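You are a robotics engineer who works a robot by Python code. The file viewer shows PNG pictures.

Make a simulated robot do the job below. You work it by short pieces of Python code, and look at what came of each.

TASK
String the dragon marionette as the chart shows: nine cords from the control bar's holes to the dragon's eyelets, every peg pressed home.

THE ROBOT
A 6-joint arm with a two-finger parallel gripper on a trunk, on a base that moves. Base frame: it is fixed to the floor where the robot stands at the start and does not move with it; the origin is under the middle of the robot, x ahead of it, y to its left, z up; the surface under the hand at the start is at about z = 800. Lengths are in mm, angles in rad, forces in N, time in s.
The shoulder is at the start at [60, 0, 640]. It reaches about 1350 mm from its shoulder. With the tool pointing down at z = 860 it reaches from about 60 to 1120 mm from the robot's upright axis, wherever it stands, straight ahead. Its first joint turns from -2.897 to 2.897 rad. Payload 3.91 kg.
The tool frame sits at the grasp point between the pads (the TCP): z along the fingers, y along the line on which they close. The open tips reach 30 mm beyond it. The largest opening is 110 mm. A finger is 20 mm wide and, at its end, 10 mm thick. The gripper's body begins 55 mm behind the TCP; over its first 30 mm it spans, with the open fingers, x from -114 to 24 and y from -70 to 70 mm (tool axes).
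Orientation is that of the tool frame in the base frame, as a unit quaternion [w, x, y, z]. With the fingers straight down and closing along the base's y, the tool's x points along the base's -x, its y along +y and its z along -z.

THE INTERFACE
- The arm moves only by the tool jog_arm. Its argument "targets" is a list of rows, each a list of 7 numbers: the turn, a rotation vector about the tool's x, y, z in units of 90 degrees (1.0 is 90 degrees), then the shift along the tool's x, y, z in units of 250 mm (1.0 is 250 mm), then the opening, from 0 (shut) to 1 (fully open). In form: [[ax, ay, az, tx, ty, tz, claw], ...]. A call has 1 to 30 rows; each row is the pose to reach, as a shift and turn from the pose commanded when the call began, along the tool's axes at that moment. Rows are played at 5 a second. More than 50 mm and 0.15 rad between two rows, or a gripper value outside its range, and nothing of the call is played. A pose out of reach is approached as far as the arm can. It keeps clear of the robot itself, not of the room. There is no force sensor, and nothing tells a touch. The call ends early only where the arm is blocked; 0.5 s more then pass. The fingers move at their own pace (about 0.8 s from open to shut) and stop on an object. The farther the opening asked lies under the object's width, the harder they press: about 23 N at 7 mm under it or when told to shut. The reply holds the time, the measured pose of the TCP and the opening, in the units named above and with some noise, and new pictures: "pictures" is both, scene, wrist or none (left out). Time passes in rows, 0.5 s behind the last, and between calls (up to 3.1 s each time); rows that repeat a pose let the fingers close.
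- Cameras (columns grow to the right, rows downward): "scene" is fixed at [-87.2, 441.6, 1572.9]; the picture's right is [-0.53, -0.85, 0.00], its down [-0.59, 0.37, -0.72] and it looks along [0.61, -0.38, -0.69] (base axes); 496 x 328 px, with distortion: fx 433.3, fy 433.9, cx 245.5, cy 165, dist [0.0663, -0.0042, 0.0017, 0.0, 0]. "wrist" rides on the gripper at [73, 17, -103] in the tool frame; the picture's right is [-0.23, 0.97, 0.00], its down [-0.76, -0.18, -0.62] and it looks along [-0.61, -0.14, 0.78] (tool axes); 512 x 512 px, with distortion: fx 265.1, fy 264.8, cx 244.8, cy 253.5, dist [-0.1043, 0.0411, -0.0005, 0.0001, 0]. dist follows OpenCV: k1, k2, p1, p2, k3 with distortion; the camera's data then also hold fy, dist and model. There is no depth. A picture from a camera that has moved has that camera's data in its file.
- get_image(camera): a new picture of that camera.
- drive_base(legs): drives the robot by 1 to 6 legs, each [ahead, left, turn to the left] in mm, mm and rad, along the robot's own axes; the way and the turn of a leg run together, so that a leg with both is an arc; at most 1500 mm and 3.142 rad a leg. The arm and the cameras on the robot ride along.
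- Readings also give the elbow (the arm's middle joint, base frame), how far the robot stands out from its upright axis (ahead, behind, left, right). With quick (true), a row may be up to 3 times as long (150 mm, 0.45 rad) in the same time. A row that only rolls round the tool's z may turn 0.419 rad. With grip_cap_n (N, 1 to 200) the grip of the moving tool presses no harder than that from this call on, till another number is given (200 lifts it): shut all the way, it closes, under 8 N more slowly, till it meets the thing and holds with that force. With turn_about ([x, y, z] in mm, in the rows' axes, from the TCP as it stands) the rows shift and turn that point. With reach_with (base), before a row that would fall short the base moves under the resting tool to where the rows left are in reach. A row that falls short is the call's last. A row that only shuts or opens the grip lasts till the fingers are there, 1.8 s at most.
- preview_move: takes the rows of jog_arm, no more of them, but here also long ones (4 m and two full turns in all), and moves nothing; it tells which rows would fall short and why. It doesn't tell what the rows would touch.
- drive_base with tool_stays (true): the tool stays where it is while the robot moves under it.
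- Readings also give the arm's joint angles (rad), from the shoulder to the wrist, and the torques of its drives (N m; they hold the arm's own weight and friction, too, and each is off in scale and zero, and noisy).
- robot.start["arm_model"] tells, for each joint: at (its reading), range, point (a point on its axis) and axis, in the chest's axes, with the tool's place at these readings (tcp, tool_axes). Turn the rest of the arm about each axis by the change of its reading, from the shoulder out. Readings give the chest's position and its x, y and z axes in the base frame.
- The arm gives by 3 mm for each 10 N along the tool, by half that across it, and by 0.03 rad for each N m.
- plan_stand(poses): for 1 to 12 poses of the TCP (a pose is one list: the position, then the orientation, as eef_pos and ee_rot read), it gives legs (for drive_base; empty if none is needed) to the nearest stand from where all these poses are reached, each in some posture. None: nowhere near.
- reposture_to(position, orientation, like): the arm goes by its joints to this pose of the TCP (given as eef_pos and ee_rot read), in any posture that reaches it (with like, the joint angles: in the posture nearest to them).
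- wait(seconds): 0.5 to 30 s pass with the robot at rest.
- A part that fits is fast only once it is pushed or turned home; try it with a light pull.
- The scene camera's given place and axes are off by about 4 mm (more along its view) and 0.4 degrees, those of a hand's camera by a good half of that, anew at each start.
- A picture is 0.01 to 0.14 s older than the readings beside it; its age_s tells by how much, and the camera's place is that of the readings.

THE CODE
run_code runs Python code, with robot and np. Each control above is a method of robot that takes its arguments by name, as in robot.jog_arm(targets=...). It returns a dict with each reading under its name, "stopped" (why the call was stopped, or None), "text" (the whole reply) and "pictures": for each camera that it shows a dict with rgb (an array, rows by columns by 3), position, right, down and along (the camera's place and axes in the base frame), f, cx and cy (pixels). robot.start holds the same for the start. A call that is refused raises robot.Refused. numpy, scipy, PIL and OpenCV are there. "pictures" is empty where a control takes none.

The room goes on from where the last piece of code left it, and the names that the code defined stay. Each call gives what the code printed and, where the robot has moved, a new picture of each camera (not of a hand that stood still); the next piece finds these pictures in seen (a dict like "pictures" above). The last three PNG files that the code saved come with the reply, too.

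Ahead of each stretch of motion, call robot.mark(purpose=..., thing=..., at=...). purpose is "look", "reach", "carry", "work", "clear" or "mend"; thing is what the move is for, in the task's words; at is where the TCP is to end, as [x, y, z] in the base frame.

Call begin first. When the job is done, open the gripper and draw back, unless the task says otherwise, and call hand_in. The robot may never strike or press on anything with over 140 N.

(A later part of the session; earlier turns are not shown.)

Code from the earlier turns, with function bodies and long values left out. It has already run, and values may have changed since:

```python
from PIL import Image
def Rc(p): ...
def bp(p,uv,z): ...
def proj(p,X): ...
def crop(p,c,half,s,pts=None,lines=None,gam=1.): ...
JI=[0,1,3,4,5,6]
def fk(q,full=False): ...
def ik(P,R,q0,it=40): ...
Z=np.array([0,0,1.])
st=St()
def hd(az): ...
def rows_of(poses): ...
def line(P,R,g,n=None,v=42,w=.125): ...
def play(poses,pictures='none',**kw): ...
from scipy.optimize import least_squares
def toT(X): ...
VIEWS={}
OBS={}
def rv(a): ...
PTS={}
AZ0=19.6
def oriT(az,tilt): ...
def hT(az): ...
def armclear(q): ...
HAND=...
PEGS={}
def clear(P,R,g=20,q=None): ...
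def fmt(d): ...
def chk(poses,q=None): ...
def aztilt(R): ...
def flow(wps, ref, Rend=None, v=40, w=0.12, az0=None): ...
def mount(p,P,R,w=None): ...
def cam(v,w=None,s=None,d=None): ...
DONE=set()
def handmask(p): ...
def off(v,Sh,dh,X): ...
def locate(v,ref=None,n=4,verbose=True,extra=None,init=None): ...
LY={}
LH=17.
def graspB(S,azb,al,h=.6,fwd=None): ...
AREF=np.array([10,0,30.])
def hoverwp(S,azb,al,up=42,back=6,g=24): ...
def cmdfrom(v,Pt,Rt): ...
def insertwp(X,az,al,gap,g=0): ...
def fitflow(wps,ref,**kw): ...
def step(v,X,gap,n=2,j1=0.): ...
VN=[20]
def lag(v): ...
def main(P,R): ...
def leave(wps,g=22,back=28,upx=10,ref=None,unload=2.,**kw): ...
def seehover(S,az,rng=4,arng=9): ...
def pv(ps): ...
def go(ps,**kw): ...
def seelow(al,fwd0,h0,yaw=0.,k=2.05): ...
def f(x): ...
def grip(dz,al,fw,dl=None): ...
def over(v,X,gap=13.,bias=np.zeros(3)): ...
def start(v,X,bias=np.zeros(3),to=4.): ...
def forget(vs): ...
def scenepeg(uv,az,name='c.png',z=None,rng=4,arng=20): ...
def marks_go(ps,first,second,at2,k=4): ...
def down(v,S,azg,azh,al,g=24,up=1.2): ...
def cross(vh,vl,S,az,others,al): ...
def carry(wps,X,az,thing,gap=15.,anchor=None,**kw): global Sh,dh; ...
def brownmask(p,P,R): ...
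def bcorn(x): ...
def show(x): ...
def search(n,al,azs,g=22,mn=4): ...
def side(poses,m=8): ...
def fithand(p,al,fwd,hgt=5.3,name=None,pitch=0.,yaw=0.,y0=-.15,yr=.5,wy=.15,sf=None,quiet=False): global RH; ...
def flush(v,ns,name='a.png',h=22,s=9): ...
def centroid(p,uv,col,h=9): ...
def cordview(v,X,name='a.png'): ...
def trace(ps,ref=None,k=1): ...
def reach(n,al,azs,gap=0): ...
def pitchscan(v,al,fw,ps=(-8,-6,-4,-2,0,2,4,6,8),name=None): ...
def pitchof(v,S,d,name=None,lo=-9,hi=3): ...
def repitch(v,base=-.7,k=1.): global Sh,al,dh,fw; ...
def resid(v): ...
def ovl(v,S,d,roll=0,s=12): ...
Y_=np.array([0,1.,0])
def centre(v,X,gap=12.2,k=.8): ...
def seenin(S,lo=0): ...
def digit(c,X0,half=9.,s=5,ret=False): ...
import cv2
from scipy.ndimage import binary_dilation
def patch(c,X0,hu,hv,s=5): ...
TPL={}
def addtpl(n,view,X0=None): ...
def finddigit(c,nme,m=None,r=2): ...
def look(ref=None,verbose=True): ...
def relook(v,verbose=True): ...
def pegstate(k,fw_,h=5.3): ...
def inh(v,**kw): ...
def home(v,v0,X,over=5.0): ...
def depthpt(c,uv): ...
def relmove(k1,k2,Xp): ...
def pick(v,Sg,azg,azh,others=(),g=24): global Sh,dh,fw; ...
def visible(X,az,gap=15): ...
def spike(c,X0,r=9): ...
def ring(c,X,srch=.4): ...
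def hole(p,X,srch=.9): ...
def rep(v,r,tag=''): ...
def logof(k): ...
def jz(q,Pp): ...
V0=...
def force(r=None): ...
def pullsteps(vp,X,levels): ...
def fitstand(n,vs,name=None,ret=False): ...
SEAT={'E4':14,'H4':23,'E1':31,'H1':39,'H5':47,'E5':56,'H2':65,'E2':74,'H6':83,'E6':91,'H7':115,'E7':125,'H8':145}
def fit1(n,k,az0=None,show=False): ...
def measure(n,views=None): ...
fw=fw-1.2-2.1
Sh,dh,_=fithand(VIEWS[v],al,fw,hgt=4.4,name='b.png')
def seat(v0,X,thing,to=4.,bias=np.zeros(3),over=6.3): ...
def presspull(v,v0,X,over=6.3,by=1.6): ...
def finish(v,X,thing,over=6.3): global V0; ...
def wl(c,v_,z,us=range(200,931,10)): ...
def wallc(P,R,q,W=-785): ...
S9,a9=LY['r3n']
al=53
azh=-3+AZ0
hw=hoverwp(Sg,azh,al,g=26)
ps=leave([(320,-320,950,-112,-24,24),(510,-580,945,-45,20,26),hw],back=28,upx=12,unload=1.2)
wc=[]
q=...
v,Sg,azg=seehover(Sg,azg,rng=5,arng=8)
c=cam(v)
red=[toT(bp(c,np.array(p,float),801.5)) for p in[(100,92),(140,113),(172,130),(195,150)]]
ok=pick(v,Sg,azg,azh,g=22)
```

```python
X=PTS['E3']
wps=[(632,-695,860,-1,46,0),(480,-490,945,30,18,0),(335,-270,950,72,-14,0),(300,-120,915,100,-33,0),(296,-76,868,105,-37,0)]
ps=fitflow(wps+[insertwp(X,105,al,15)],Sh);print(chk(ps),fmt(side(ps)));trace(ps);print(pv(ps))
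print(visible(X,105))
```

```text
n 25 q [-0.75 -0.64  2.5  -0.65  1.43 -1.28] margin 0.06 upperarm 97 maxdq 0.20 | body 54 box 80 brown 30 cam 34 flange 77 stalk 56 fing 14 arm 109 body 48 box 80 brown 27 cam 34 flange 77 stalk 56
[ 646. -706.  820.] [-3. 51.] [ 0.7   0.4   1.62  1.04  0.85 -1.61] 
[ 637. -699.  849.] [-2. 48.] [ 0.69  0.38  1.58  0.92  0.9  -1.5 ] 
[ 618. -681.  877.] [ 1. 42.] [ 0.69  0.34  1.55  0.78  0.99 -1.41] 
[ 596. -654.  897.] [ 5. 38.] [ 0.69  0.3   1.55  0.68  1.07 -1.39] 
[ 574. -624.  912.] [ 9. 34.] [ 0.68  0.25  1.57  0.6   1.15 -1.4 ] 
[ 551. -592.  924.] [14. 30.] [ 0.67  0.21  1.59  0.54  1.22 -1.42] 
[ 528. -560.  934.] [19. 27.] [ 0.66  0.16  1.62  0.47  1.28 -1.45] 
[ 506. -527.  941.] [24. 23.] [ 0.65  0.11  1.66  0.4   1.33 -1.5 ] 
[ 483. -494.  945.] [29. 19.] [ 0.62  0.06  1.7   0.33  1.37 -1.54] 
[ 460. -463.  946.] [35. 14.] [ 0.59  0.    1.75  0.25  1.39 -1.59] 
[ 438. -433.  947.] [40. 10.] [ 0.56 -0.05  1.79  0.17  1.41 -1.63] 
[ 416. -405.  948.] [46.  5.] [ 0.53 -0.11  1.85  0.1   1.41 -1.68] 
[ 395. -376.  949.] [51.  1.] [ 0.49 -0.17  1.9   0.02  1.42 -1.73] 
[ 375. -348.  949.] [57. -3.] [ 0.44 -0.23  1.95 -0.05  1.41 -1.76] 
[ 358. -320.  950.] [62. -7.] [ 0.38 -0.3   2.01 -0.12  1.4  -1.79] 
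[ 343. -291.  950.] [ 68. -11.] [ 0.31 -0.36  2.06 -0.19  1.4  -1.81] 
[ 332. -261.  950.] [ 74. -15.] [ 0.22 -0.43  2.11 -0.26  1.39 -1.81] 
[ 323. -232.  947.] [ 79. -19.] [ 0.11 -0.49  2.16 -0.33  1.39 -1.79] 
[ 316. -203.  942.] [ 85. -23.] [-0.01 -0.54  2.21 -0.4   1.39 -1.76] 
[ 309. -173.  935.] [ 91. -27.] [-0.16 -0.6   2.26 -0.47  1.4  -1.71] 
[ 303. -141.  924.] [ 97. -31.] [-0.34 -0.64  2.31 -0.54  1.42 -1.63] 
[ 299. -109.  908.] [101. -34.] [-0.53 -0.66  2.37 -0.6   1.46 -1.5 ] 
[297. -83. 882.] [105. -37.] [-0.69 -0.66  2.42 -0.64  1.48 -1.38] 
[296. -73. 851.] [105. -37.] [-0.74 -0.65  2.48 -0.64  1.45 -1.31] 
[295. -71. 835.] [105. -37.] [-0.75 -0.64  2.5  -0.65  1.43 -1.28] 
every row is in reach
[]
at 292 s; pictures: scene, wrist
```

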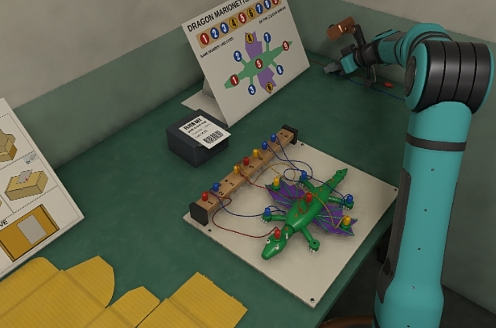

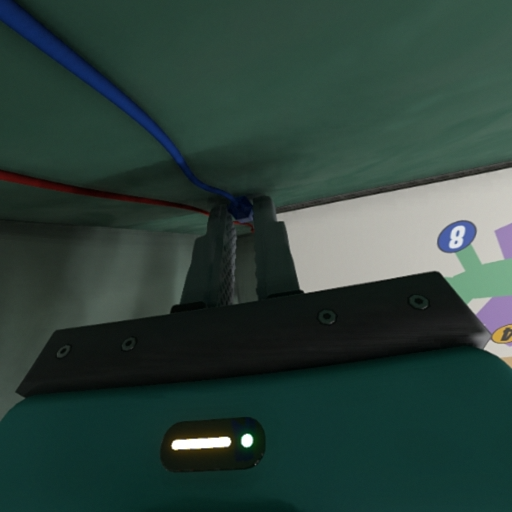

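```python
def peek(X,az,gap=19.,uv=(244.5,236.)):
    R=oriT(az,al-90);f=lambda x:proj(mount(VIEWS[v],X+Z*gap+hT(az)*x[0]+hT(az+90)*x[1]-R@Sh,R),X)-uv
    x=least_squares(f,[0,0]).x;print('peek offset along %.1f across %.1f'%tuple(x));return X+hT(az)*x[0]+hT(az+90)*x[1]
Xk=peek(X,105);print(toT(Xk))
wps=[(632,-695,860,-1,46,0),(480,-490,945,30,18,0),(335,-275,950,72,-14,0),(305,-128,915,100,-33,0),(302,-83,872,105,-37,0)]
vv=carry(wps,Xk,105,'blue cord 3, to the near front leg eyelet',gap=19.);v=vv;off(v,Sh,dh,X);pitchof(v,Sh,dh,lo=-6)
c=cam(v);Image.fromarray(crop(c,(244,226),(30,30),14,pts=[proj(c,X+2.9*hd(a)) for a in range(0,360,45)],gam=.6)[0]).save('c.png')
```

```text
peek offset along -13.7 across 4.9
[295.01 -85.72 822.19]
n 25 q [-0.69 -0.66  2.5  -0.65  1.4  -1.34] margin 0.06 upperarm 97 maxdq 0.19 | body 54 box 84 brown 27 cam 34 flange 77 stalk 56 fing 16 arm 109
t 298.3 cmd [293.78  35.19 871.34] err [1.62 1.71 2.56] rot err deg [ 0.3  -0.03  0.07] open 12.6
W168 E3 rms 0.01 true-cmd [0.69 0.69 0.96] [ 0.14 -0.07  0.04]
in hand: height 4.75 y 0.06 fwd 14.1 roll 1 size 6.81; score 5.17
tip-hole: along hand 0.16, across -0.93; shoulder gap 19.93; lean 0.25 deg
tip-hole: along hand -13.51, across 3.97; shoulder gap 19.93; lean 0.25 deg
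W168 pitch -2.5 [ 4.  9. 16. 23. 22. 15.  7.  3.  3.  4.]
at 298 s; pictures: scene, wrist, b.png, a.png, c.png
```

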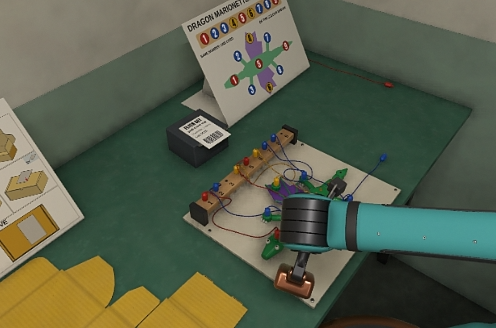

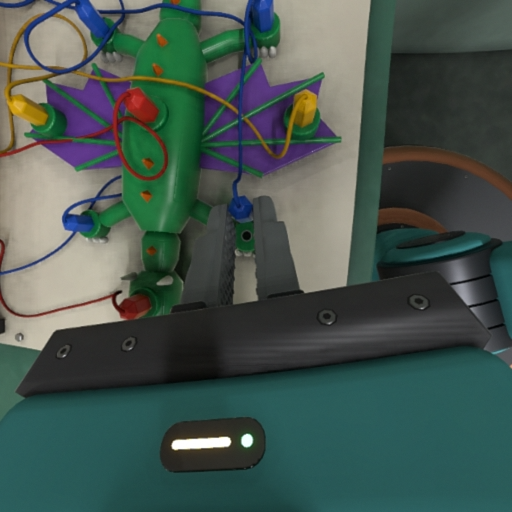

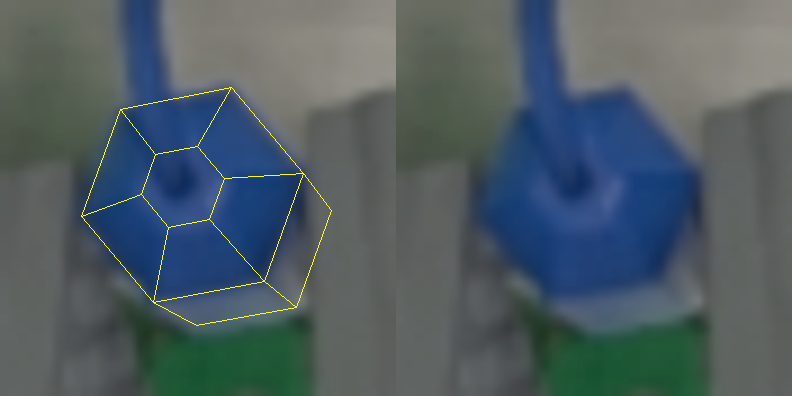

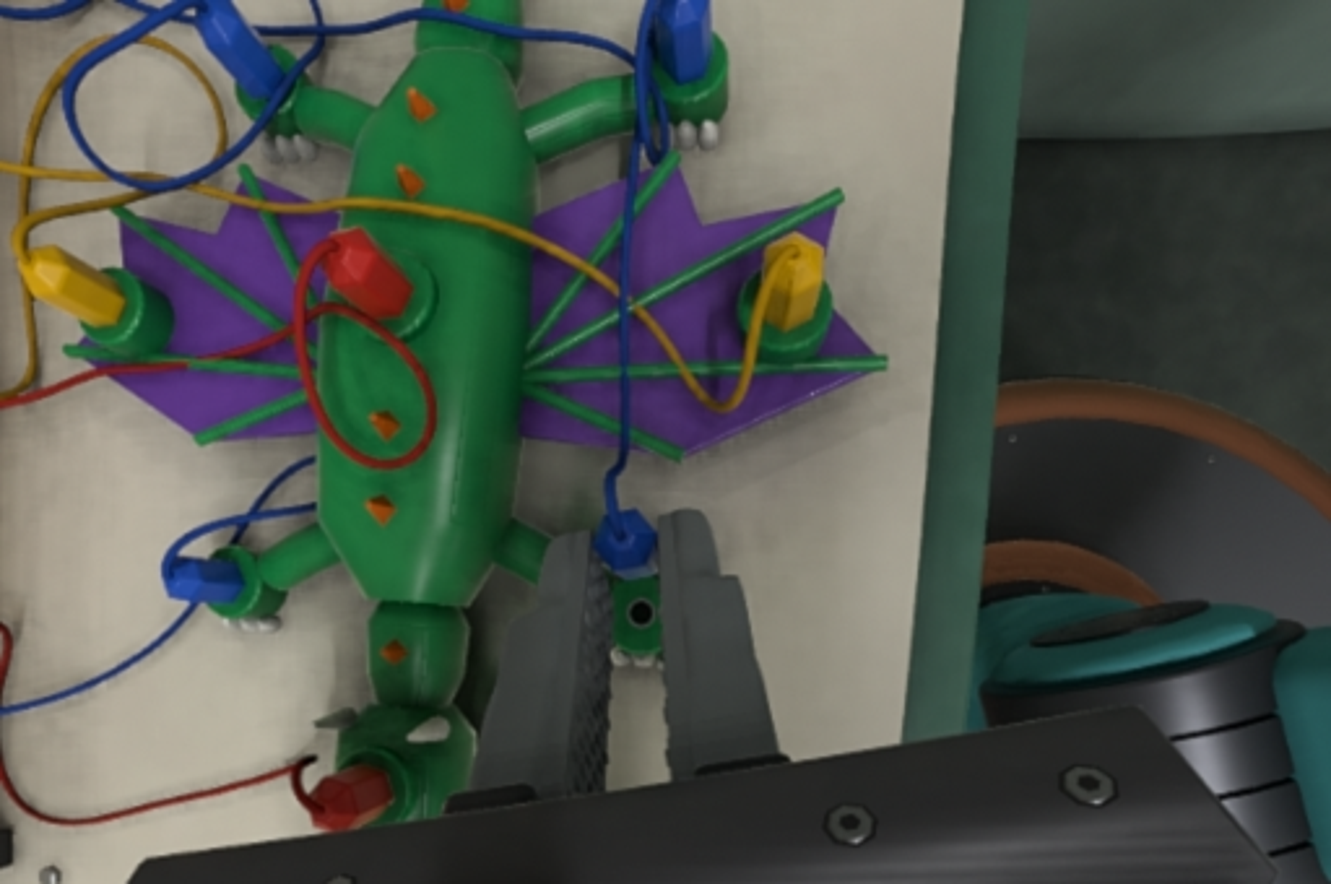

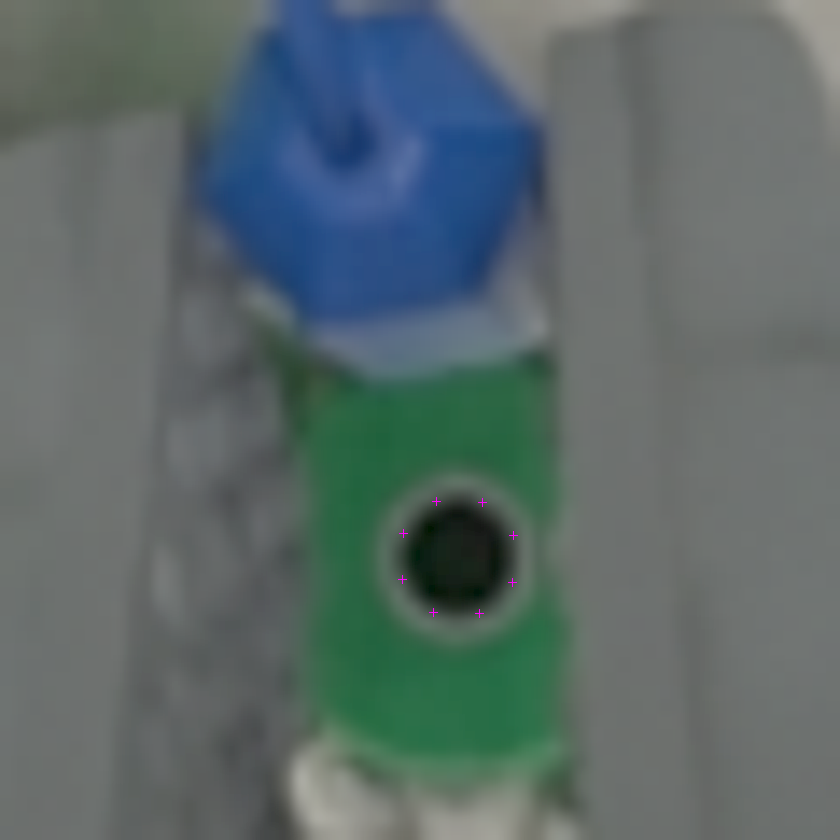

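```python
TRK={}
def settrack(v,items):
    TRK.clear();c=cam(v)
    for k in [k for k in PTS if k[0]=='T']: del PTS[k]
    for k in [k for k in OBS if k[1][0]=='T']: del OBS[k]
    TRK['v']=v;TRK['uv']=np.array([p for p,_ in items],float)/2.6;TRK['n']=['T%d'%i for i in range(len(items))]
    for n,uv,(_,z) in zip(TRK['n'],TRK['uv'],items):
        if z=='mid':
            a,b=toT(bp(c,uv,800)),toT(bp(c,uv,860));t=(357.4-a[0])/(b[0]-a[0]);z=800+60*t
        PTS[n]=bp(c,uv,z)
    print([np.round(toT(PTS[n])).astype(int).tolist() for n in TRK['n']])
def tracked(v):
    if not TRK: return {}
    c=cam(v);g=lambda k:cv2.resize(cv2.cvtColor(VIEWS[k]['rgb'].astype('f4'),cv2.COLOR_RGB2GRAY)*.6+VIEWS[k]['rgb'][...,0].astype('f4')*.4,None,fx=2,fy=2,interpolation=cv2.INTER_CUBIC).clip(0,255).astype('u1')
    p0=((TRK['uv']+.5)*2-.5).astype('f4').reshape(-1,1,2);pr=proj(c,np.array([PTS[n] for n in TRK['n']]));p1=((pr+.5)*2-.5).astype('f4').reshape(-1,1,2)
    q,s,e=cv2.calcOpticalFlowPyrLK(g(TRK['v']),g(v),p0,p1.copy(),winSize=(23,23),maxLevel=1,criteria=(3,50,.001),flags=cv2.OPTFLOW_USE_INITIAL_FLOW)
    q=(q[:,0]+.5)/2-.5;m=binary_dilation(handmask(VIEWS[v])>0,iterations=6)
    return {n:uv.astype(float) for n,uv,s_,p in zip(TRK['n'],q,s[:,0],pr) if s_ and 8<uv.min() and uv.max()<503 and np.abs(uv-p).max()<5 and not m[int(uv[1]),int(uv[0])]}
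def relook(v,verbose=True):
    locate(v,verbose=False);c=cam(v);m=handmask(VIEWS[v]);ex=tracked(v)
    for n in TPL:
        Xc=(PTS[n]-c['position'])@Rc(c)
        if Xc[2]<30 or np.hypot(*Xc[:2])/Xc[2]>1.4 or (c['position'][2]-PTS[n][2])/np.linalg.norm(Xc)<.4: continue
        r_=finddigit(c,n,m)
        if r_: ex[n]=r_[0]
    if ex or verbose: locate(v,verbose=verbose,extra=ex)
settrack(v,[((420,105),'mid'),((408,180),'mid'),((383,423),'mid'),((379,509),'mid'),((393,651),'mid'),((697,134),811),((290,148),811),((50,877),810),((428,728),846)])
repitch(v,k=0.) if False else None
rear=Sh-dh*LH;dh=rv(Y_*np.radians(-1.6))@dh;Sh=rear+dh*LH
dl=step(v,X,12.3);go([(st.P+dl*k_+Z*z,st.R,0) for k_,z in[(.55,2),(.92,1),(1,0)]]);v=look();resid(v);off(v,Sh,dh,X)
```

```text
[[357, -191, 844], [357, -171, 847], [357, -111, 849], [357, -91, 847], [357, -56, 836], [292, -206, 811], [417, -207, 811], [496, 34, 810], [342, -39, 846]]
step [-3.99 12.77 -7.64] dq [-56.62  16.02   7.77   6.61  13.97  58.44]
t 299.2 cmd [289.78  47.95 863.7 ] err [ 2.22 -0.55  1.3 ] rot err deg [ 0.3  -0.03  0.07] open 12.6
W169 T1 T2 T3 T4 T5 T6 T7 rms 0.16 true-cmd [ 0.52 -0.97  0.44] [ 0.21  0.08 -0.03]
{'T1': [0.21, -0.22], 'T2': [-0.05, -0.05], 'T3': [-0.0, 0.21], 'T4': [-0.15, -0.15], 'T5': [0.03, 0.01], 'T6': [-0.03, 0.42], 'T7': [0.04, 0.04]}
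tip-hole: along hand -1.15, across 1.16; shoulder gap 11.76; lean 1.91 deg
at 299 s; pictures: scene, wrist
```

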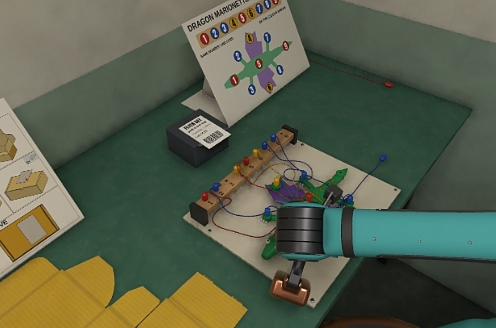

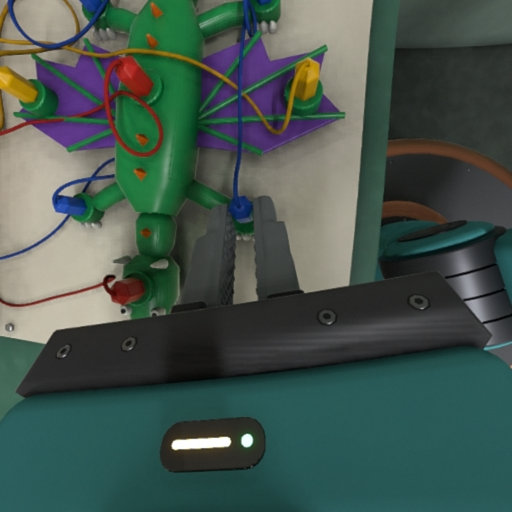

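```python
v,ok=finish(v,X,'blue peg of cord 3 into the near front leg eyelet',over=6.6)
```

```text
step [0.3  1.61 0.24] dq [-4.45  2.95 -1.65  0.64  1.53  4.25]
t 300.0 cmd [290.02  49.24 863.94] err [1.68 0.16 2.06] rot err deg [0.2  0.02 0.03] open 12.6
W170 T2 T3 T4 T5 T6 T7 rms 0.15 true-cmd [ 0.68 -0.33  0.17] [ 0.18  0.05 -0.02]
tip-hole: along hand 0.17, across -0.27; shoulder gap 11.74; lean 1.86 deg
step [-0.13 -0.29 -7.74] dq [  0.59   3.4   13.07  -1.71 -13.47   9.64]
t 301.0 cmd [289.9   48.95 856.2 ] err [1.3  0.85 2.9 ] rot err deg [ 0.3  -0.03  0.07] open 12.6
W171 T2 T3 T4 T6 T8 rms 0.23 true-cmd [ 1.61 -0.49  0.23] [ 0.16 -0.03  0.05]
tip-hole: along hand -0.69, across -0.74; shoulder gap 4.07; lean 1.81 deg
extra lag 0.08 [-1.05, 11.01, -1.15, -17.37, -0.5, 0.21, -0.21]
in hand: height 4.65 y -0.04 fwd 14.1 roll 1 size 6.92; score 4.96
t 301.9 cmd [289.9   48.95 845.6 ] err [1.6  1.35 5.6 ] rot err deg [-0.28 -0.42 -0.05] open 12.6
W172 T2 T3 T4 T6 rms 0.17 true-cmd [1.39 0.04 3.86] [-0.32 -0.45 -0.  ]
tip-hole: along hand -0.57, across -0.90; shoulder gap -2.66; lean 1.19 deg
pressed: extra lag 3.94 [-0.89, 13.45, -1.18, -11.23, 1.33, -0.75, -0.32]
in hand: height 4.64 y 0.07 fwd 14.1 roll 3 size 6.98; score 4.82
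t 302.6 cmd [289.9   48.95 851.14] err [1.6  1.25 0.16] rot err deg [ 0.1  -0.17  0.07] open 12.6
W173 T2 T3 T4 T6 rms 0.11 true-cmd [ 1.33 -0.04 -1.46] [ 0.07 -0.16  0.13]
pull: hand rose 0.05 of 1.6 [-0.81, 9.97, -1.31, -17.32, -0.61, 0.95, -0.2]
lag in pull -1.55; dense rise -0.21
seated
at 303 s; pictures: scene, wrist, b.png
```

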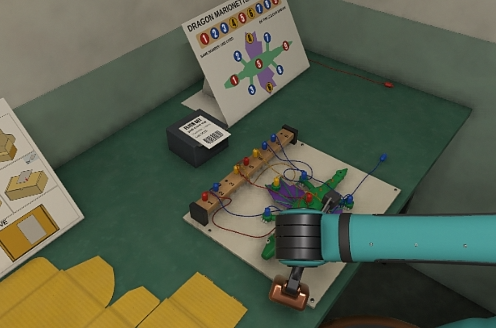

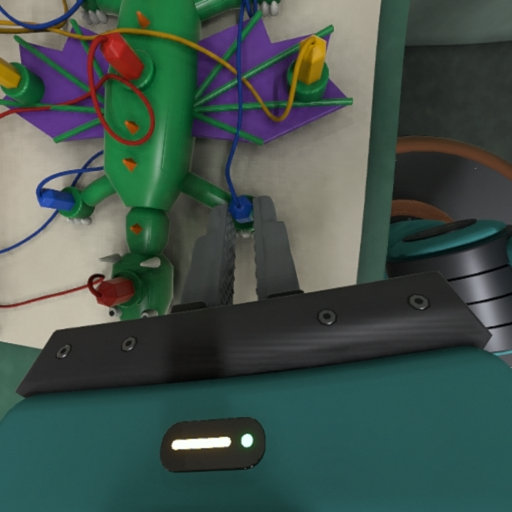

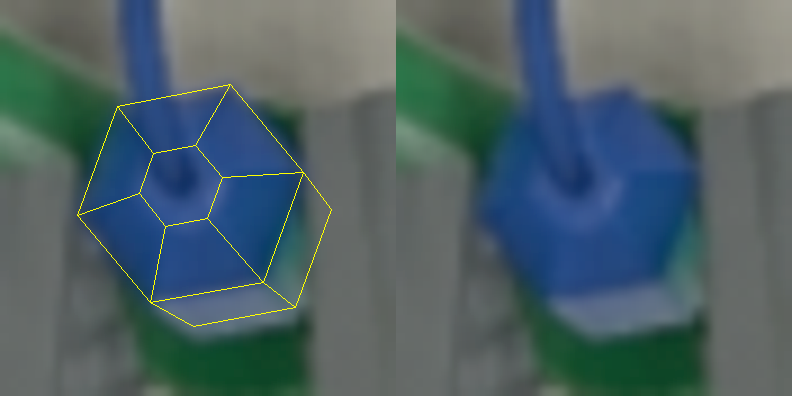

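```python
vp=v;P=st.P.copy();P[2]=845.6-1.7
r=play(line(P,st.R,0,n=2));v=look();forget([v]);off(v,Sh,dh,X);print('moved',relmove(vp,v,X)[0],'lag',(lag(v)-lag(V0))[2],r['joint torques']);inh(v,name='b.png')
```

```text
t 303.4 cmd [289.9   48.95 843.9 ] err [1.1  0.85 7.6 ] rot err deg [-0.15 -0.57  0.18] open 12.5
W174 T2 T3 T6 rms 0.05 true-cmd [0.71 0.4  4.91] [-0.24 -0.54  0.17]
tip-hole: along hand 0.12, across -0.70; shoulder gap -3.31; lean 1.23 deg
moved [-0.14  0.2  -0.93] lag 4.988786636502596 [-1.05, 13.25, -1.18, -9.17, 1.52, -0.09, -0.15]
in hand: height 4.29 y -0.21 fwd 14.1 roll 4 size 7.30; score 4.73
at 303 s; pictures: scene, wrist, b.png
```

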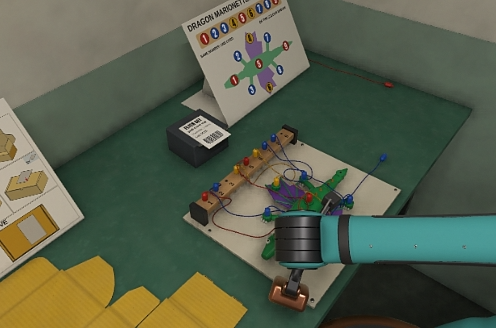

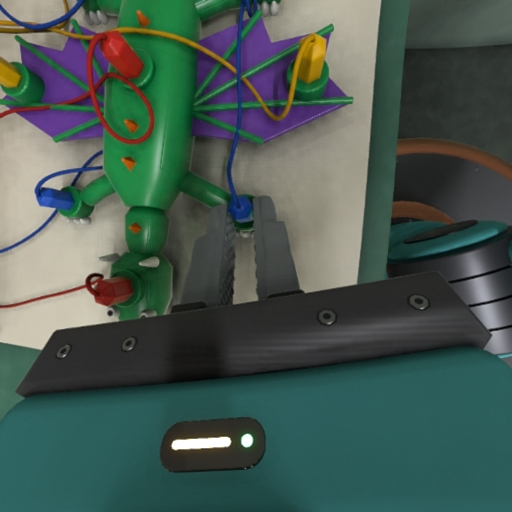

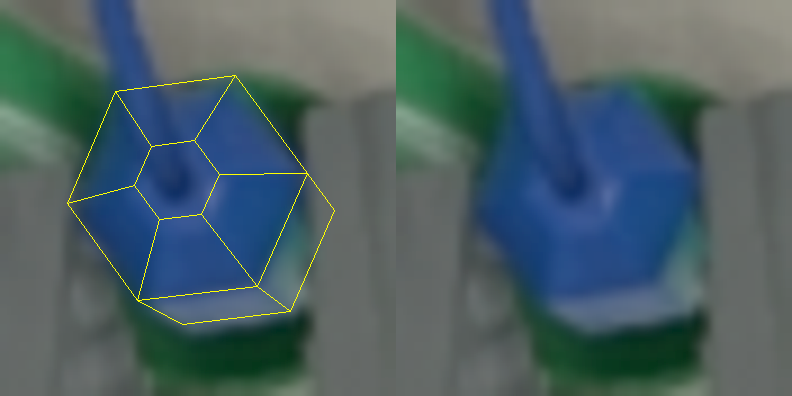

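```python
DONE.add('E3'); PEGS['e3']=(296.2,-71.2,843,7);SEAT['E3']=175;TRK.clear()
Sg,azg=scenepeg((383,158),-95)
for al_ in (48,50):
  for a in (-110,-100,-90):
    P,R=graspB(Sg,a+AZ0,al_);m=main(P,R);q=np.zeros(7);q[JI]=m[0];print(al_,a,m,'ua %.0f'%armclear(q),fmt(clear(P,R,24,q)),'|',fmt(side([(P,R,24/110)])))
for a in(46,48,50): search('H3',a,range(-180,180,3),g=20)
```

```text
peg [ 306.79 -431.12  805.9 ] -83.48059751467426
48 -110 (array([ 0.31, -0.22,  2.38, -1.02,  0.98,  1.87]), 0.18) ua 157 body 36 box 87 brown 114 cam -2 flange 40 stalk 42 fing 1 arm 70 | body 29 box 87 brown 114 cam -2 flange 40 stalk 30
48 -100 (array([ 0.34, -0.28,  2.43, -1.06,  0.84,  1.74]), 0.14) ua 162 body 36 box 87 brown 114 cam -2 flange 41 stalk 20 fing 1 arm 59 | body 29 box 87 brown 114 cam -11 flange 41 stalk 20
48 -90 (array([ 0.4 , -0.33,  2.46, -1.07,  0.68,  1.59]), 0.1) ua 165 body 36 box 87 brown 114 cam 20 flange 60 stalk 42 fing 1 arm 67 | body 29 box 87 brown 114 cam -9 flange 52 stalk 42
50 -110 (array([ 0.3 , -0.22,  2.39, -1.06,  1.  ,  1.91]), 0.17) ua 157 body 33 box 85 brown 114 cam -7 flange 36 stalk 37 fing 1 arm 57 | body 26 box 85 brown 114 cam -7 flange 36 stalk 25
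50 -100 (array([ 0.33, -0.28,  2.44, -1.11,  0.85,  1.8 ]), 0.13) ua 162 body 33 box 85 brown 114 cam -7 flange 37 stalk 15 fing 1 arm 53 | body 26 box 85 brown 114 cam -17 flange 37 stalk 15
50 -90 (array([ 0.39, -0.33,  2.47, -1.14,  0.68,  1.66]), 0.09) ua 165 body 26 box 85 brown 114 cam 15 flange 56 stalk 37 fing 1 arm 53 | body 26 box 85 brown 114 cam -14 flange 48 stalk 37
H3 46 15(27) 18(27) 21(27) 24(27) 27(27) 30(27) 33(27) 147(13) 150(9) 153(9)
H3 48 15(32) 18(32) 21(32) 24(32) 27(32) 30(32) 33(32) 147(19) 150(14) 153(14) 156(5) 159(5)
H3 50 15(36) 18(36) 21(36) 24(36) 27(36) 30(36) 33(36) 69(7) 72(7) 75(7) 78(7) 81(7) 84(7) 87(7) 90(7) 93(7) 111(7) 147(25) 150(20) 153(20) 156(11) 159(11) 162(7)
at 303 s; pictures: c.png
```

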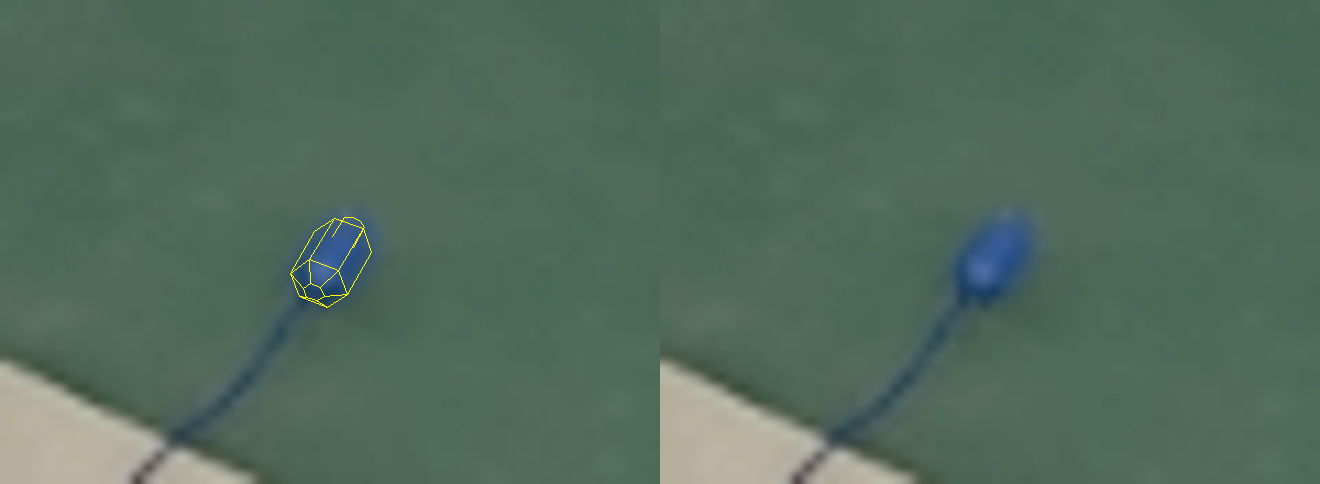

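```python
al=47;azg=AZ0-85;azh=azg
for a in (-92,-88,-85,-80):
    P,R=graspB(Sg,a+AZ0,al);m=main(P,R);q=np.zeros(7);q[JI]=m[0];print(a,m,fmt(clear(P,R,24,q)),'|',fmt(side([(P,R,24/110)],6)))
hw=hoverwp(Sg,azh,al,g=26)
def leave(wps,g=22,back=28,upx=10,ref=None,unload=2.,**kw):
    ref=AREF if ref is None else ref
    sv=(st.P,st.R,st.g);rel=[(st.P-Z*unload,st.R,g/110)]*2;st.P,st.R,st.g=rel[-1]
    a,t=aztilt(st.R);a+=360*np.round((wps[0][3]-a)/360);b=toT(st.P+st.R@ref-st.R[:,2]*back+Z*upx)
    for v_,w_ in[(40,.125),(44,.135),(47,.143),(49,.148)]:
        ps=flow([(*b,a,t,g)]+list(wps),ref,v=v_,w=w_,**kw)
        if len(ps)<=28: break
    st.P,st.R,st.g=sv
    return rel+ps
ps=leave([(330,-130,965,70,-22,24),(370,-290,975,-10,8,26),(320,-390,905,-72,38,26),hw],back=26,upx=14,unload=-3.5);print(chk(ps[2:]),fmt(side(ps[2:])));trace(ps,AREF);print(pv(ps))
```

```text
-92 (array([ 0.39, -0.32,  2.45, -1.04,  0.71,  1.59]), 0.12) body 37 box 87 brown 114 cam 4 flange 54 stalk 44 fing 1 arm 70 | body 31 box 87 brown 114 cam -6 flange 54 stalk 44
-88 (array([ 0.42, -0.34,  2.46, -1.03,  0.64,  1.52]), 0.1) body 31 box 87 brown 114 cam 22 flange 64 stalk 44 fing 1 arm 70 | body 31 box 87 brown 114 cam -4 flange 62 stalk 44
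-85 (array([ 0.44, -0.35,  2.47, -1.02,  0.59,  1.46]), 0.09) body 31 box 87 brown 114 cam 22 flange 64 stalk 44 fing 1 arm 70 | body 31 box 87 brown 114 cam 22 flange 64 stalk 44
-80 (array([ 0.48, -0.37,  2.48, -0.98,  0.5 ,  1.33]), 0.08) body 37 box 87 brown 114 cam 22 flange 64 stalk 44 fing 1 arm 90 | body 23 box 87 brown 114 cam 22 flange 64 stalk 44
n 28 q [ 0.43 -0.4   2.42 -0.91  0.65  1.33] margin 0.06 upperarm 165 maxdq 0.31 | body 64 box 77 brown 27 cam 63 flange 105 stalk 85 fing 4 arm 110 body 51 box 77 brown 27 cam 49 flange 105 stalk 85
[296. -76. 829.] [105. -37.] [-0.75 -0.63  2.54 -0.65  1.39 -1.25] 
[296. -76. 829.] [105. -37.] [-0.75 -0.63  2.54 -0.65  1.39 -1.25] 
[294. -67. 847.] [105. -37.] [-0.79 -0.64  2.51 -0.64  1.44 -1.24] 
[294. -64. 884.] [104. -36.] [-0.79 -0.64  2.44 -0.62  1.51 -1.27] 
[303. -79. 917.] [ 96. -33.] [-0.66 -0.61  2.35 -0.56  1.55 -1.31] 
[312. -93. 938.] [ 89. -30.] [-0.54 -0.58  2.28 -0.51  1.56 -1.32] 
[ 320. -108.  953.] [ 81. -27.] [-0.43 -0.54  2.22 -0.45  1.58 -1.31] 
[ 327. -123.  963.] [ 74. -23.] [-0.32 -0.51  2.18 -0.39  1.59 -1.29] 
[ 333. -138.  966.] [ 66. -20.] [-0.23 -0.48  2.14 -0.34  1.59 -1.25] 
[ 338. -154.  968.] [ 58. -17.] [-0.14 -0.45  2.12 -0.29  1.58 -1.21] 
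[ 344. -169.  970.] [ 51. -15.] [-0.06 -0.43  2.09 -0.23  1.58 -1.16] 
[ 349. -185.  971.] [ 43. -12.] [ 0.02 -0.4   2.07 -0.18  1.57 -1.1 ] 
[ 354. -201.  972.] [35. -9.] [ 0.09 -0.38  2.05 -0.14  1.56 -1.04] 
[ 358. -217.  973.] [28. -6.] [ 0.16 -0.37  2.03 -0.09  1.54 -0.97] 
[ 362. -233.  974.] [20. -4.] [ 0.22 -0.35  2.02 -0.05  1.51 -0.9 ] 
[ 366. -248.  974.] [12. -1.] [ 0.27 -0.34  2.01 -0.01  1.48 -0.82] 
[ 368. -263.  975.] [4. 2.] [ 0.32 -0.34  2.    0.03  1.45 -0.74] 
[ 370. -278.  975.] [-3.  5.] [ 0.37 -0.34  2.    0.06  1.4  -0.66] 
[ 370. -291.  975.] [-11.   8.] [ 0.4  -0.34  2.01  0.08  1.35 -0.57] 
[ 369. -304.  974.] [-18.  12.] [ 0.44 -0.35  2.02  0.09  1.29 -0.48] 
[ 365. -317.  970.] [-26.  15.] [ 0.47 -0.36  2.04  0.1   1.22 -0.38] 
[ 360. -329.  964.] [-33.  18.] [ 0.49 -0.38  2.07  0.09  1.15 -0.28] 
[ 353. -341.  957.] [-41.  22.] [ 0.51 -0.4   2.1   0.06  1.07 -0.16] 
[ 346. -353.  948.] [-48.  25.] [ 0.52 -0.41  2.14  0.01  0.98 -0.03] 
[ 338. -364.  937.] [-55.  29.] [ 0.52 -0.43  2.18 -0.06  0.89  0.13] 
[ 330. -376.  924.] [-63.  33.] [ 0.51 -0.44  2.22 -0.18  0.81  0.33] 
[ 322. -387.  910.] [-70.  37.] [ 0.49 -0.44  2.27 -0.34  0.74  0.56] 
[ 315. -397.  888.] [-77.  41.] [ 0.47 -0.44  2.32 -0.55  0.69  0.86] 
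[ 308. -405.  858.] [-82.  45.] [ 0.44 -0.42  2.39 -0.78  0.66  1.16] 
[ 304. -409.  841.] [-85.  47.] [ 0.43 -0.4   2.42 -0.91  0.65  1.33] 
would fall short: row 28, 29, 30 (row 28: joint 6 at its end (1 is at the shoulder); short by 10.0 mm and 2.409 rad; another posture of the arm reaches the last pose; with reach_with the robot looks for a place from which the rows are in reach)
at 303 s; pictures: scene, wrist
```

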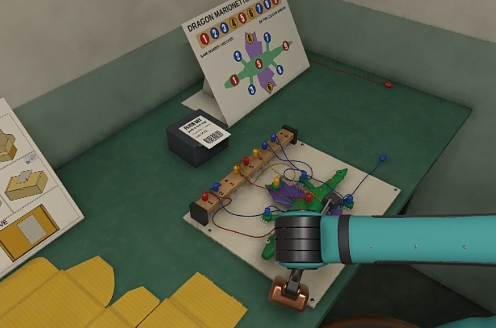

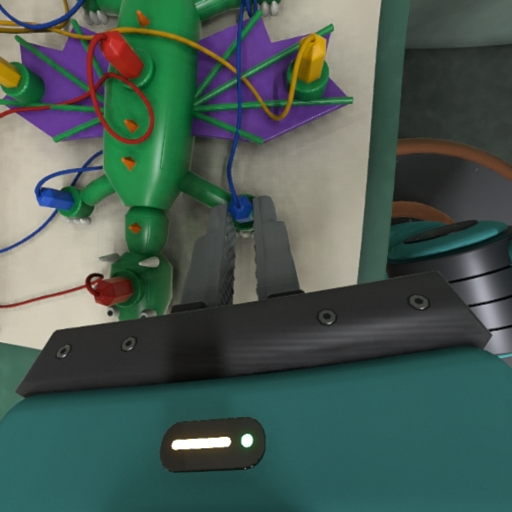

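```python
_rows0=rows_of
def rows_of(poses):
    rows=[list(r) for r in _rows0(poses)];prev=np.zeros(3)
    for r in rows:
        a=np.array(r[:3]);n=np.linalg.norm(a)
        if n>1e-6:
            b=a*(1-4/n)
            if np.linalg.norm(b-prev)<np.linalg.norm(a-prev): a=b
        r[:3]=a.tolist();prev=a
    return rows
print(pv(ps))
```

```text
every row is in reach
at 303 s; pictures: scene, wrist
```

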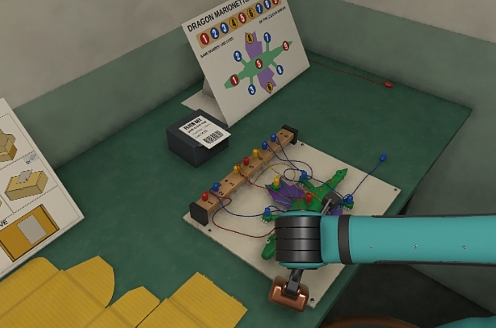

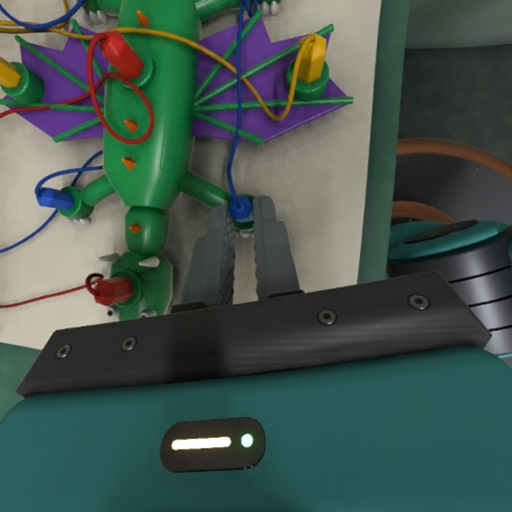

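```python
r=marks_go(ps,'the blue peg in the near front leg','second peg of blue cord 3',graspB(Sg,azh,al)[0])
v,Sg,azg=seehover(Sg,azg,rng=6,arng=12)
```

```text
t 310.4 cmd [ 417.39 -269.93  868.93] err [ 2.21  1.53 -1.13] rot err deg [0.37 0.15 0.14] open 24.9
W175 peg [ 306.79 -434.48  805.9 ] az -88.2 shift [ 0.01 -3.37  0.  ]
at 310 s; pictures: scene, wrist, b.png
```

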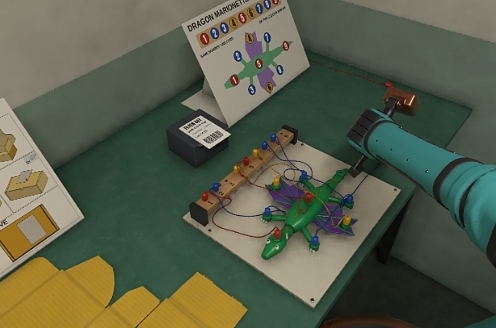

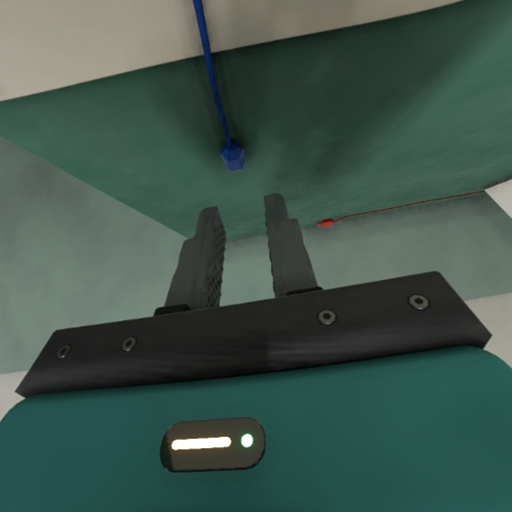

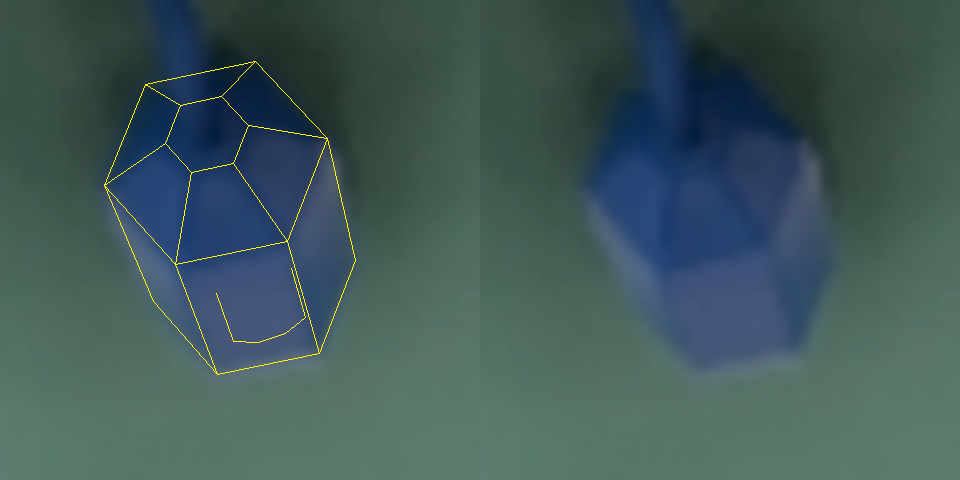

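```python
def down(v,S,azg,azh,al,g=24,up=1.2,extra=0.):
    Sp=S-hd(azg)*12.5+hd(azh)*12.5;fw=2.4+20*np.cos(np.radians(al))+extra
    Pt,Rt=cmdfrom(v,*graspB(Sp,azh,al,fwd=fw));ps=line(Pt+Z*up,Rt,g/110,n=4);print(chk(ps));go(ps)
    c=cam(v);k=np.hypot(*(S-c['position'])[:2])/(c['position'][2]-S[2])
    v2,e,ym=seelow(al,fw,5.4-up,yaw=azg-azh,k=k*.8)
    return v2,e,ym,fw+k*.8*e,-(up+e)
def pick(v,Sg,azg,azh,g=24,extra=0.):
    global Sh,dh,fw
    vl,e,ym,fe,dz=down(v,Sg,azg,azh,al,g=g,extra=extra);f0=2.4+20*np.cos(np.radians(al))+extra
    fw=f0+(fe-f0)*.25;hg=5.4+dz*.8
    Image.open('b.png').save('c.png')
    if abs(ym)>3.5 or not(1.5<hg<7.3) or abs(fw-f0)>4: print('CHECK before closing');return False
    Sh,dh=grip(-max(0,5.5-hg),al,fw,(st.R[:,1]*ym if abs(ym)>2 else np.zeros(3)))
    return 11<st.last['opening']<14
ok=pick(v,Sg,azg,azh,extra=1.8);print(ok,st.last['opening'],Sh,dh,fw)
if ok: pitchof('W%d'%(VN[0]-1),Sh,dh,name='a.png',lo=-7)
```

```text
n 4 q [ 0.44 -0.35  2.47 -1.03  0.59  1.46] margin 0.10 upperarm 166 maxdq 0.04 | body 33 box 89 brown 116 cam 24 flange 66 stalk 46 fing 3 arm 71
t 311.8 cmd [ 419.77 -277.4   830.43] err [ 0.73  0.3  -0.93] rot err deg [0.21 0.06 0.26] open 24.9
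in hand: height 4.41 y 0.40 fwd 17.8 roll 0 size 6.96; score 5.04
hand higher than planned by -0.39; fwd est 17.2; mid y 1.09
t 312.4 cmd [ 419.77 -277.4   829.68] err [ 0.83  0.6  -0.28] rot err deg [0.17 0.08 0.35] open 12.8
in hand: height 4.58 y 0.13 fwd 17.7 roll 3 size 6.87; score 4.81
True 12.8 [-5.41  0.13 39.8 ] [-0.68  0.    0.73] 17.674766202159628
W177 pitch -1.8 [ 4.  4.  4.  6.  9. 11. 10.  8.  6.  4.  4.]
at 312 s; pictures: scene, wrist, c.png, b.png, a.png
```

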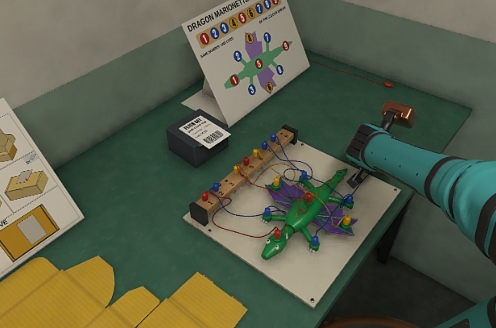

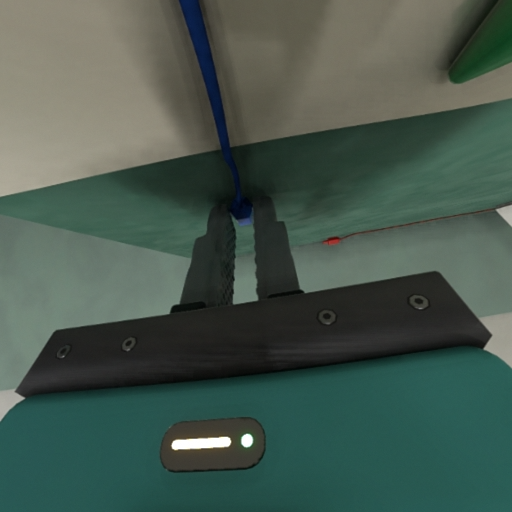

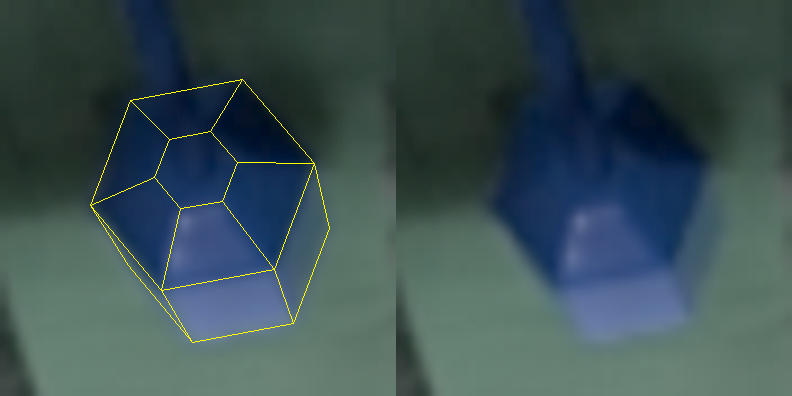

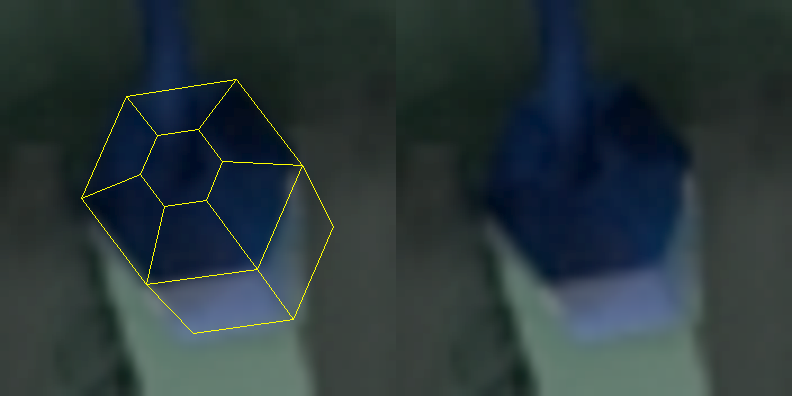

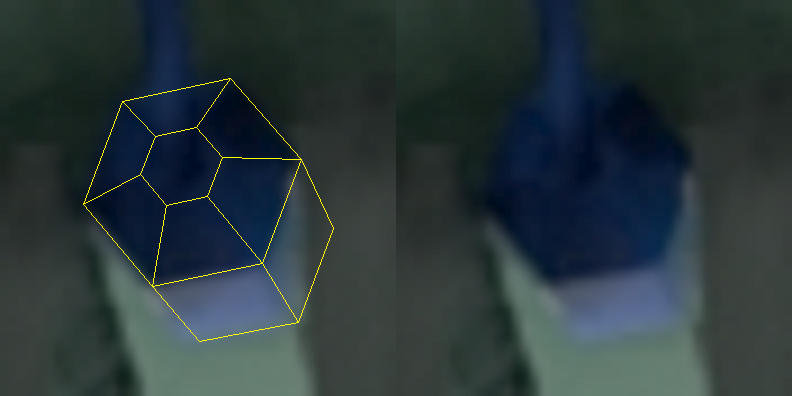

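```python
X=PTS['H3']
wps=[(308,-420,865,-83,41,0),(322,-305,1030,-55,22,0),(400,-170,1095,-20,3,0),(500,-88,1040,12,-20,0),(540,-77,915,23,-39,0)]
ps=fitflow(wps+[insertwp(X,24,al,15)],Sh);print(fmt(side(ps,5)));q=st.q;m6=[]
for P,R,g in ps: q,e=ik(P,R,q);m6.append(q[5])
print(np.round(m6,2),[round(np.linalg.norm(P+R@(Sh-dh*20)-PTS['E3']-Z*20)) for P,R,g in ps]);assert max(m6)<1.9
print(visible(X,24))
v=carry(wps,X,24,'blue cord 3, to bar hole 3',anchor=None);pitchof(v,Sh,dh,lo=-7);resid(v)
```

```text
body 50 box 106 brown 45 cam 43 flange 84 stalk 65
[0.61 0.68 0.76 0.85 0.95 1.06 1.16 1.26 1.36 1.44 1.52 1.59 1.65 1.7  1.75 1.78 1.82 1.85 1.88 1.91 1.91 1.91 1.89 1.87 1.85] [342, 334, 324, 314, 306, 300, 297, 294, 291, 290, 292, 294, 296, 297, 296, 295, 294, 294, 293, 287, 277, 267, 258, 251, 249]
Traceback (most recent call last):
  File "code199", line 6, in <module>
    print(np.round(m6,2),[round(np.linalg.norm(P+R@(Sh-dh*20)-PTS['E3']-Z*20)) for P,R,g in ps]);assert max(m6)<1.9
                                                                                                        ^^^^^^^^^^^
AssertionError
at 312 s; pictures: none, as the robot has not moved
```

```python
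wps=[(308,-420,865,-83,42,0),(322,-305,1040,-55,25,0),(400,-170,1105,-20,8,0),(500,-88,1045,13,-14,0),(540,-77,915,24,-36,0)]
ps=fitflow(wps+[insertwp(X,25,al,15)],Sh);print(fmt(side(ps,5)));q=st.q;m6=[]
for P,R,g in ps: q,e=ik(P,R,q);m6.append(q[5])
print(max(m6),max([round(np.linalg.norm(P+R@(Sh-dh*20)-PTS['E3']-Z*20)) for P,R,g in ps[2:]]));assert max(m6)<1.89
print(visible(X,25))
v=carry(wps,X,25,'blue cord 3, to bar hole 3',anchor=None);pitchof(v,Sh,dh,lo=-7);resid(v)
```

```text
body 50 box 106 brown 45 cam 42 flange 84 stalk 64
1.8529755882481465 324
['D5', 'D6', 'D7', 'D8']
n 25 q [-0.36  0.12  1.87 -0.29  1.85 -0.4 ] margin 0.12 upperarm 109 maxdq 0.20 | body 50 box 106 brown 45 cam 42 flange 84 stalk 64 fing 17 arm 90
t 318.6 cmd [552.77 125.67 893.85] err [1.53 0.93 1.25] rot err deg [ 0.07 -0.15 -0.04] open 12.8
W178 D5 D6 D7 D8 rms 0.05 true-cmd [0.58 0.79 0.28] [-0.12 -0.15 -0.06]
in hand: height 4.57 y 0.11 fwd 17.7 roll 3 size 6.84; score 5.65
tip-hole: along hand 0.99, across 0.03; shoulder gap 15.27; lean 0.14 deg
W178 pitch -1.0 [ 1.  2.  3.  5. 11. 19. 24. 21. 14.  8.  4.]
{'D5': [0.01, 0.07], 'D6': [0.05, 0.01], 'D7': [-0.0, 0.0], 'D8': [-0.05, -0.1]}
at 319 s; pictures: scene, wrist, b.png, a.png
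```

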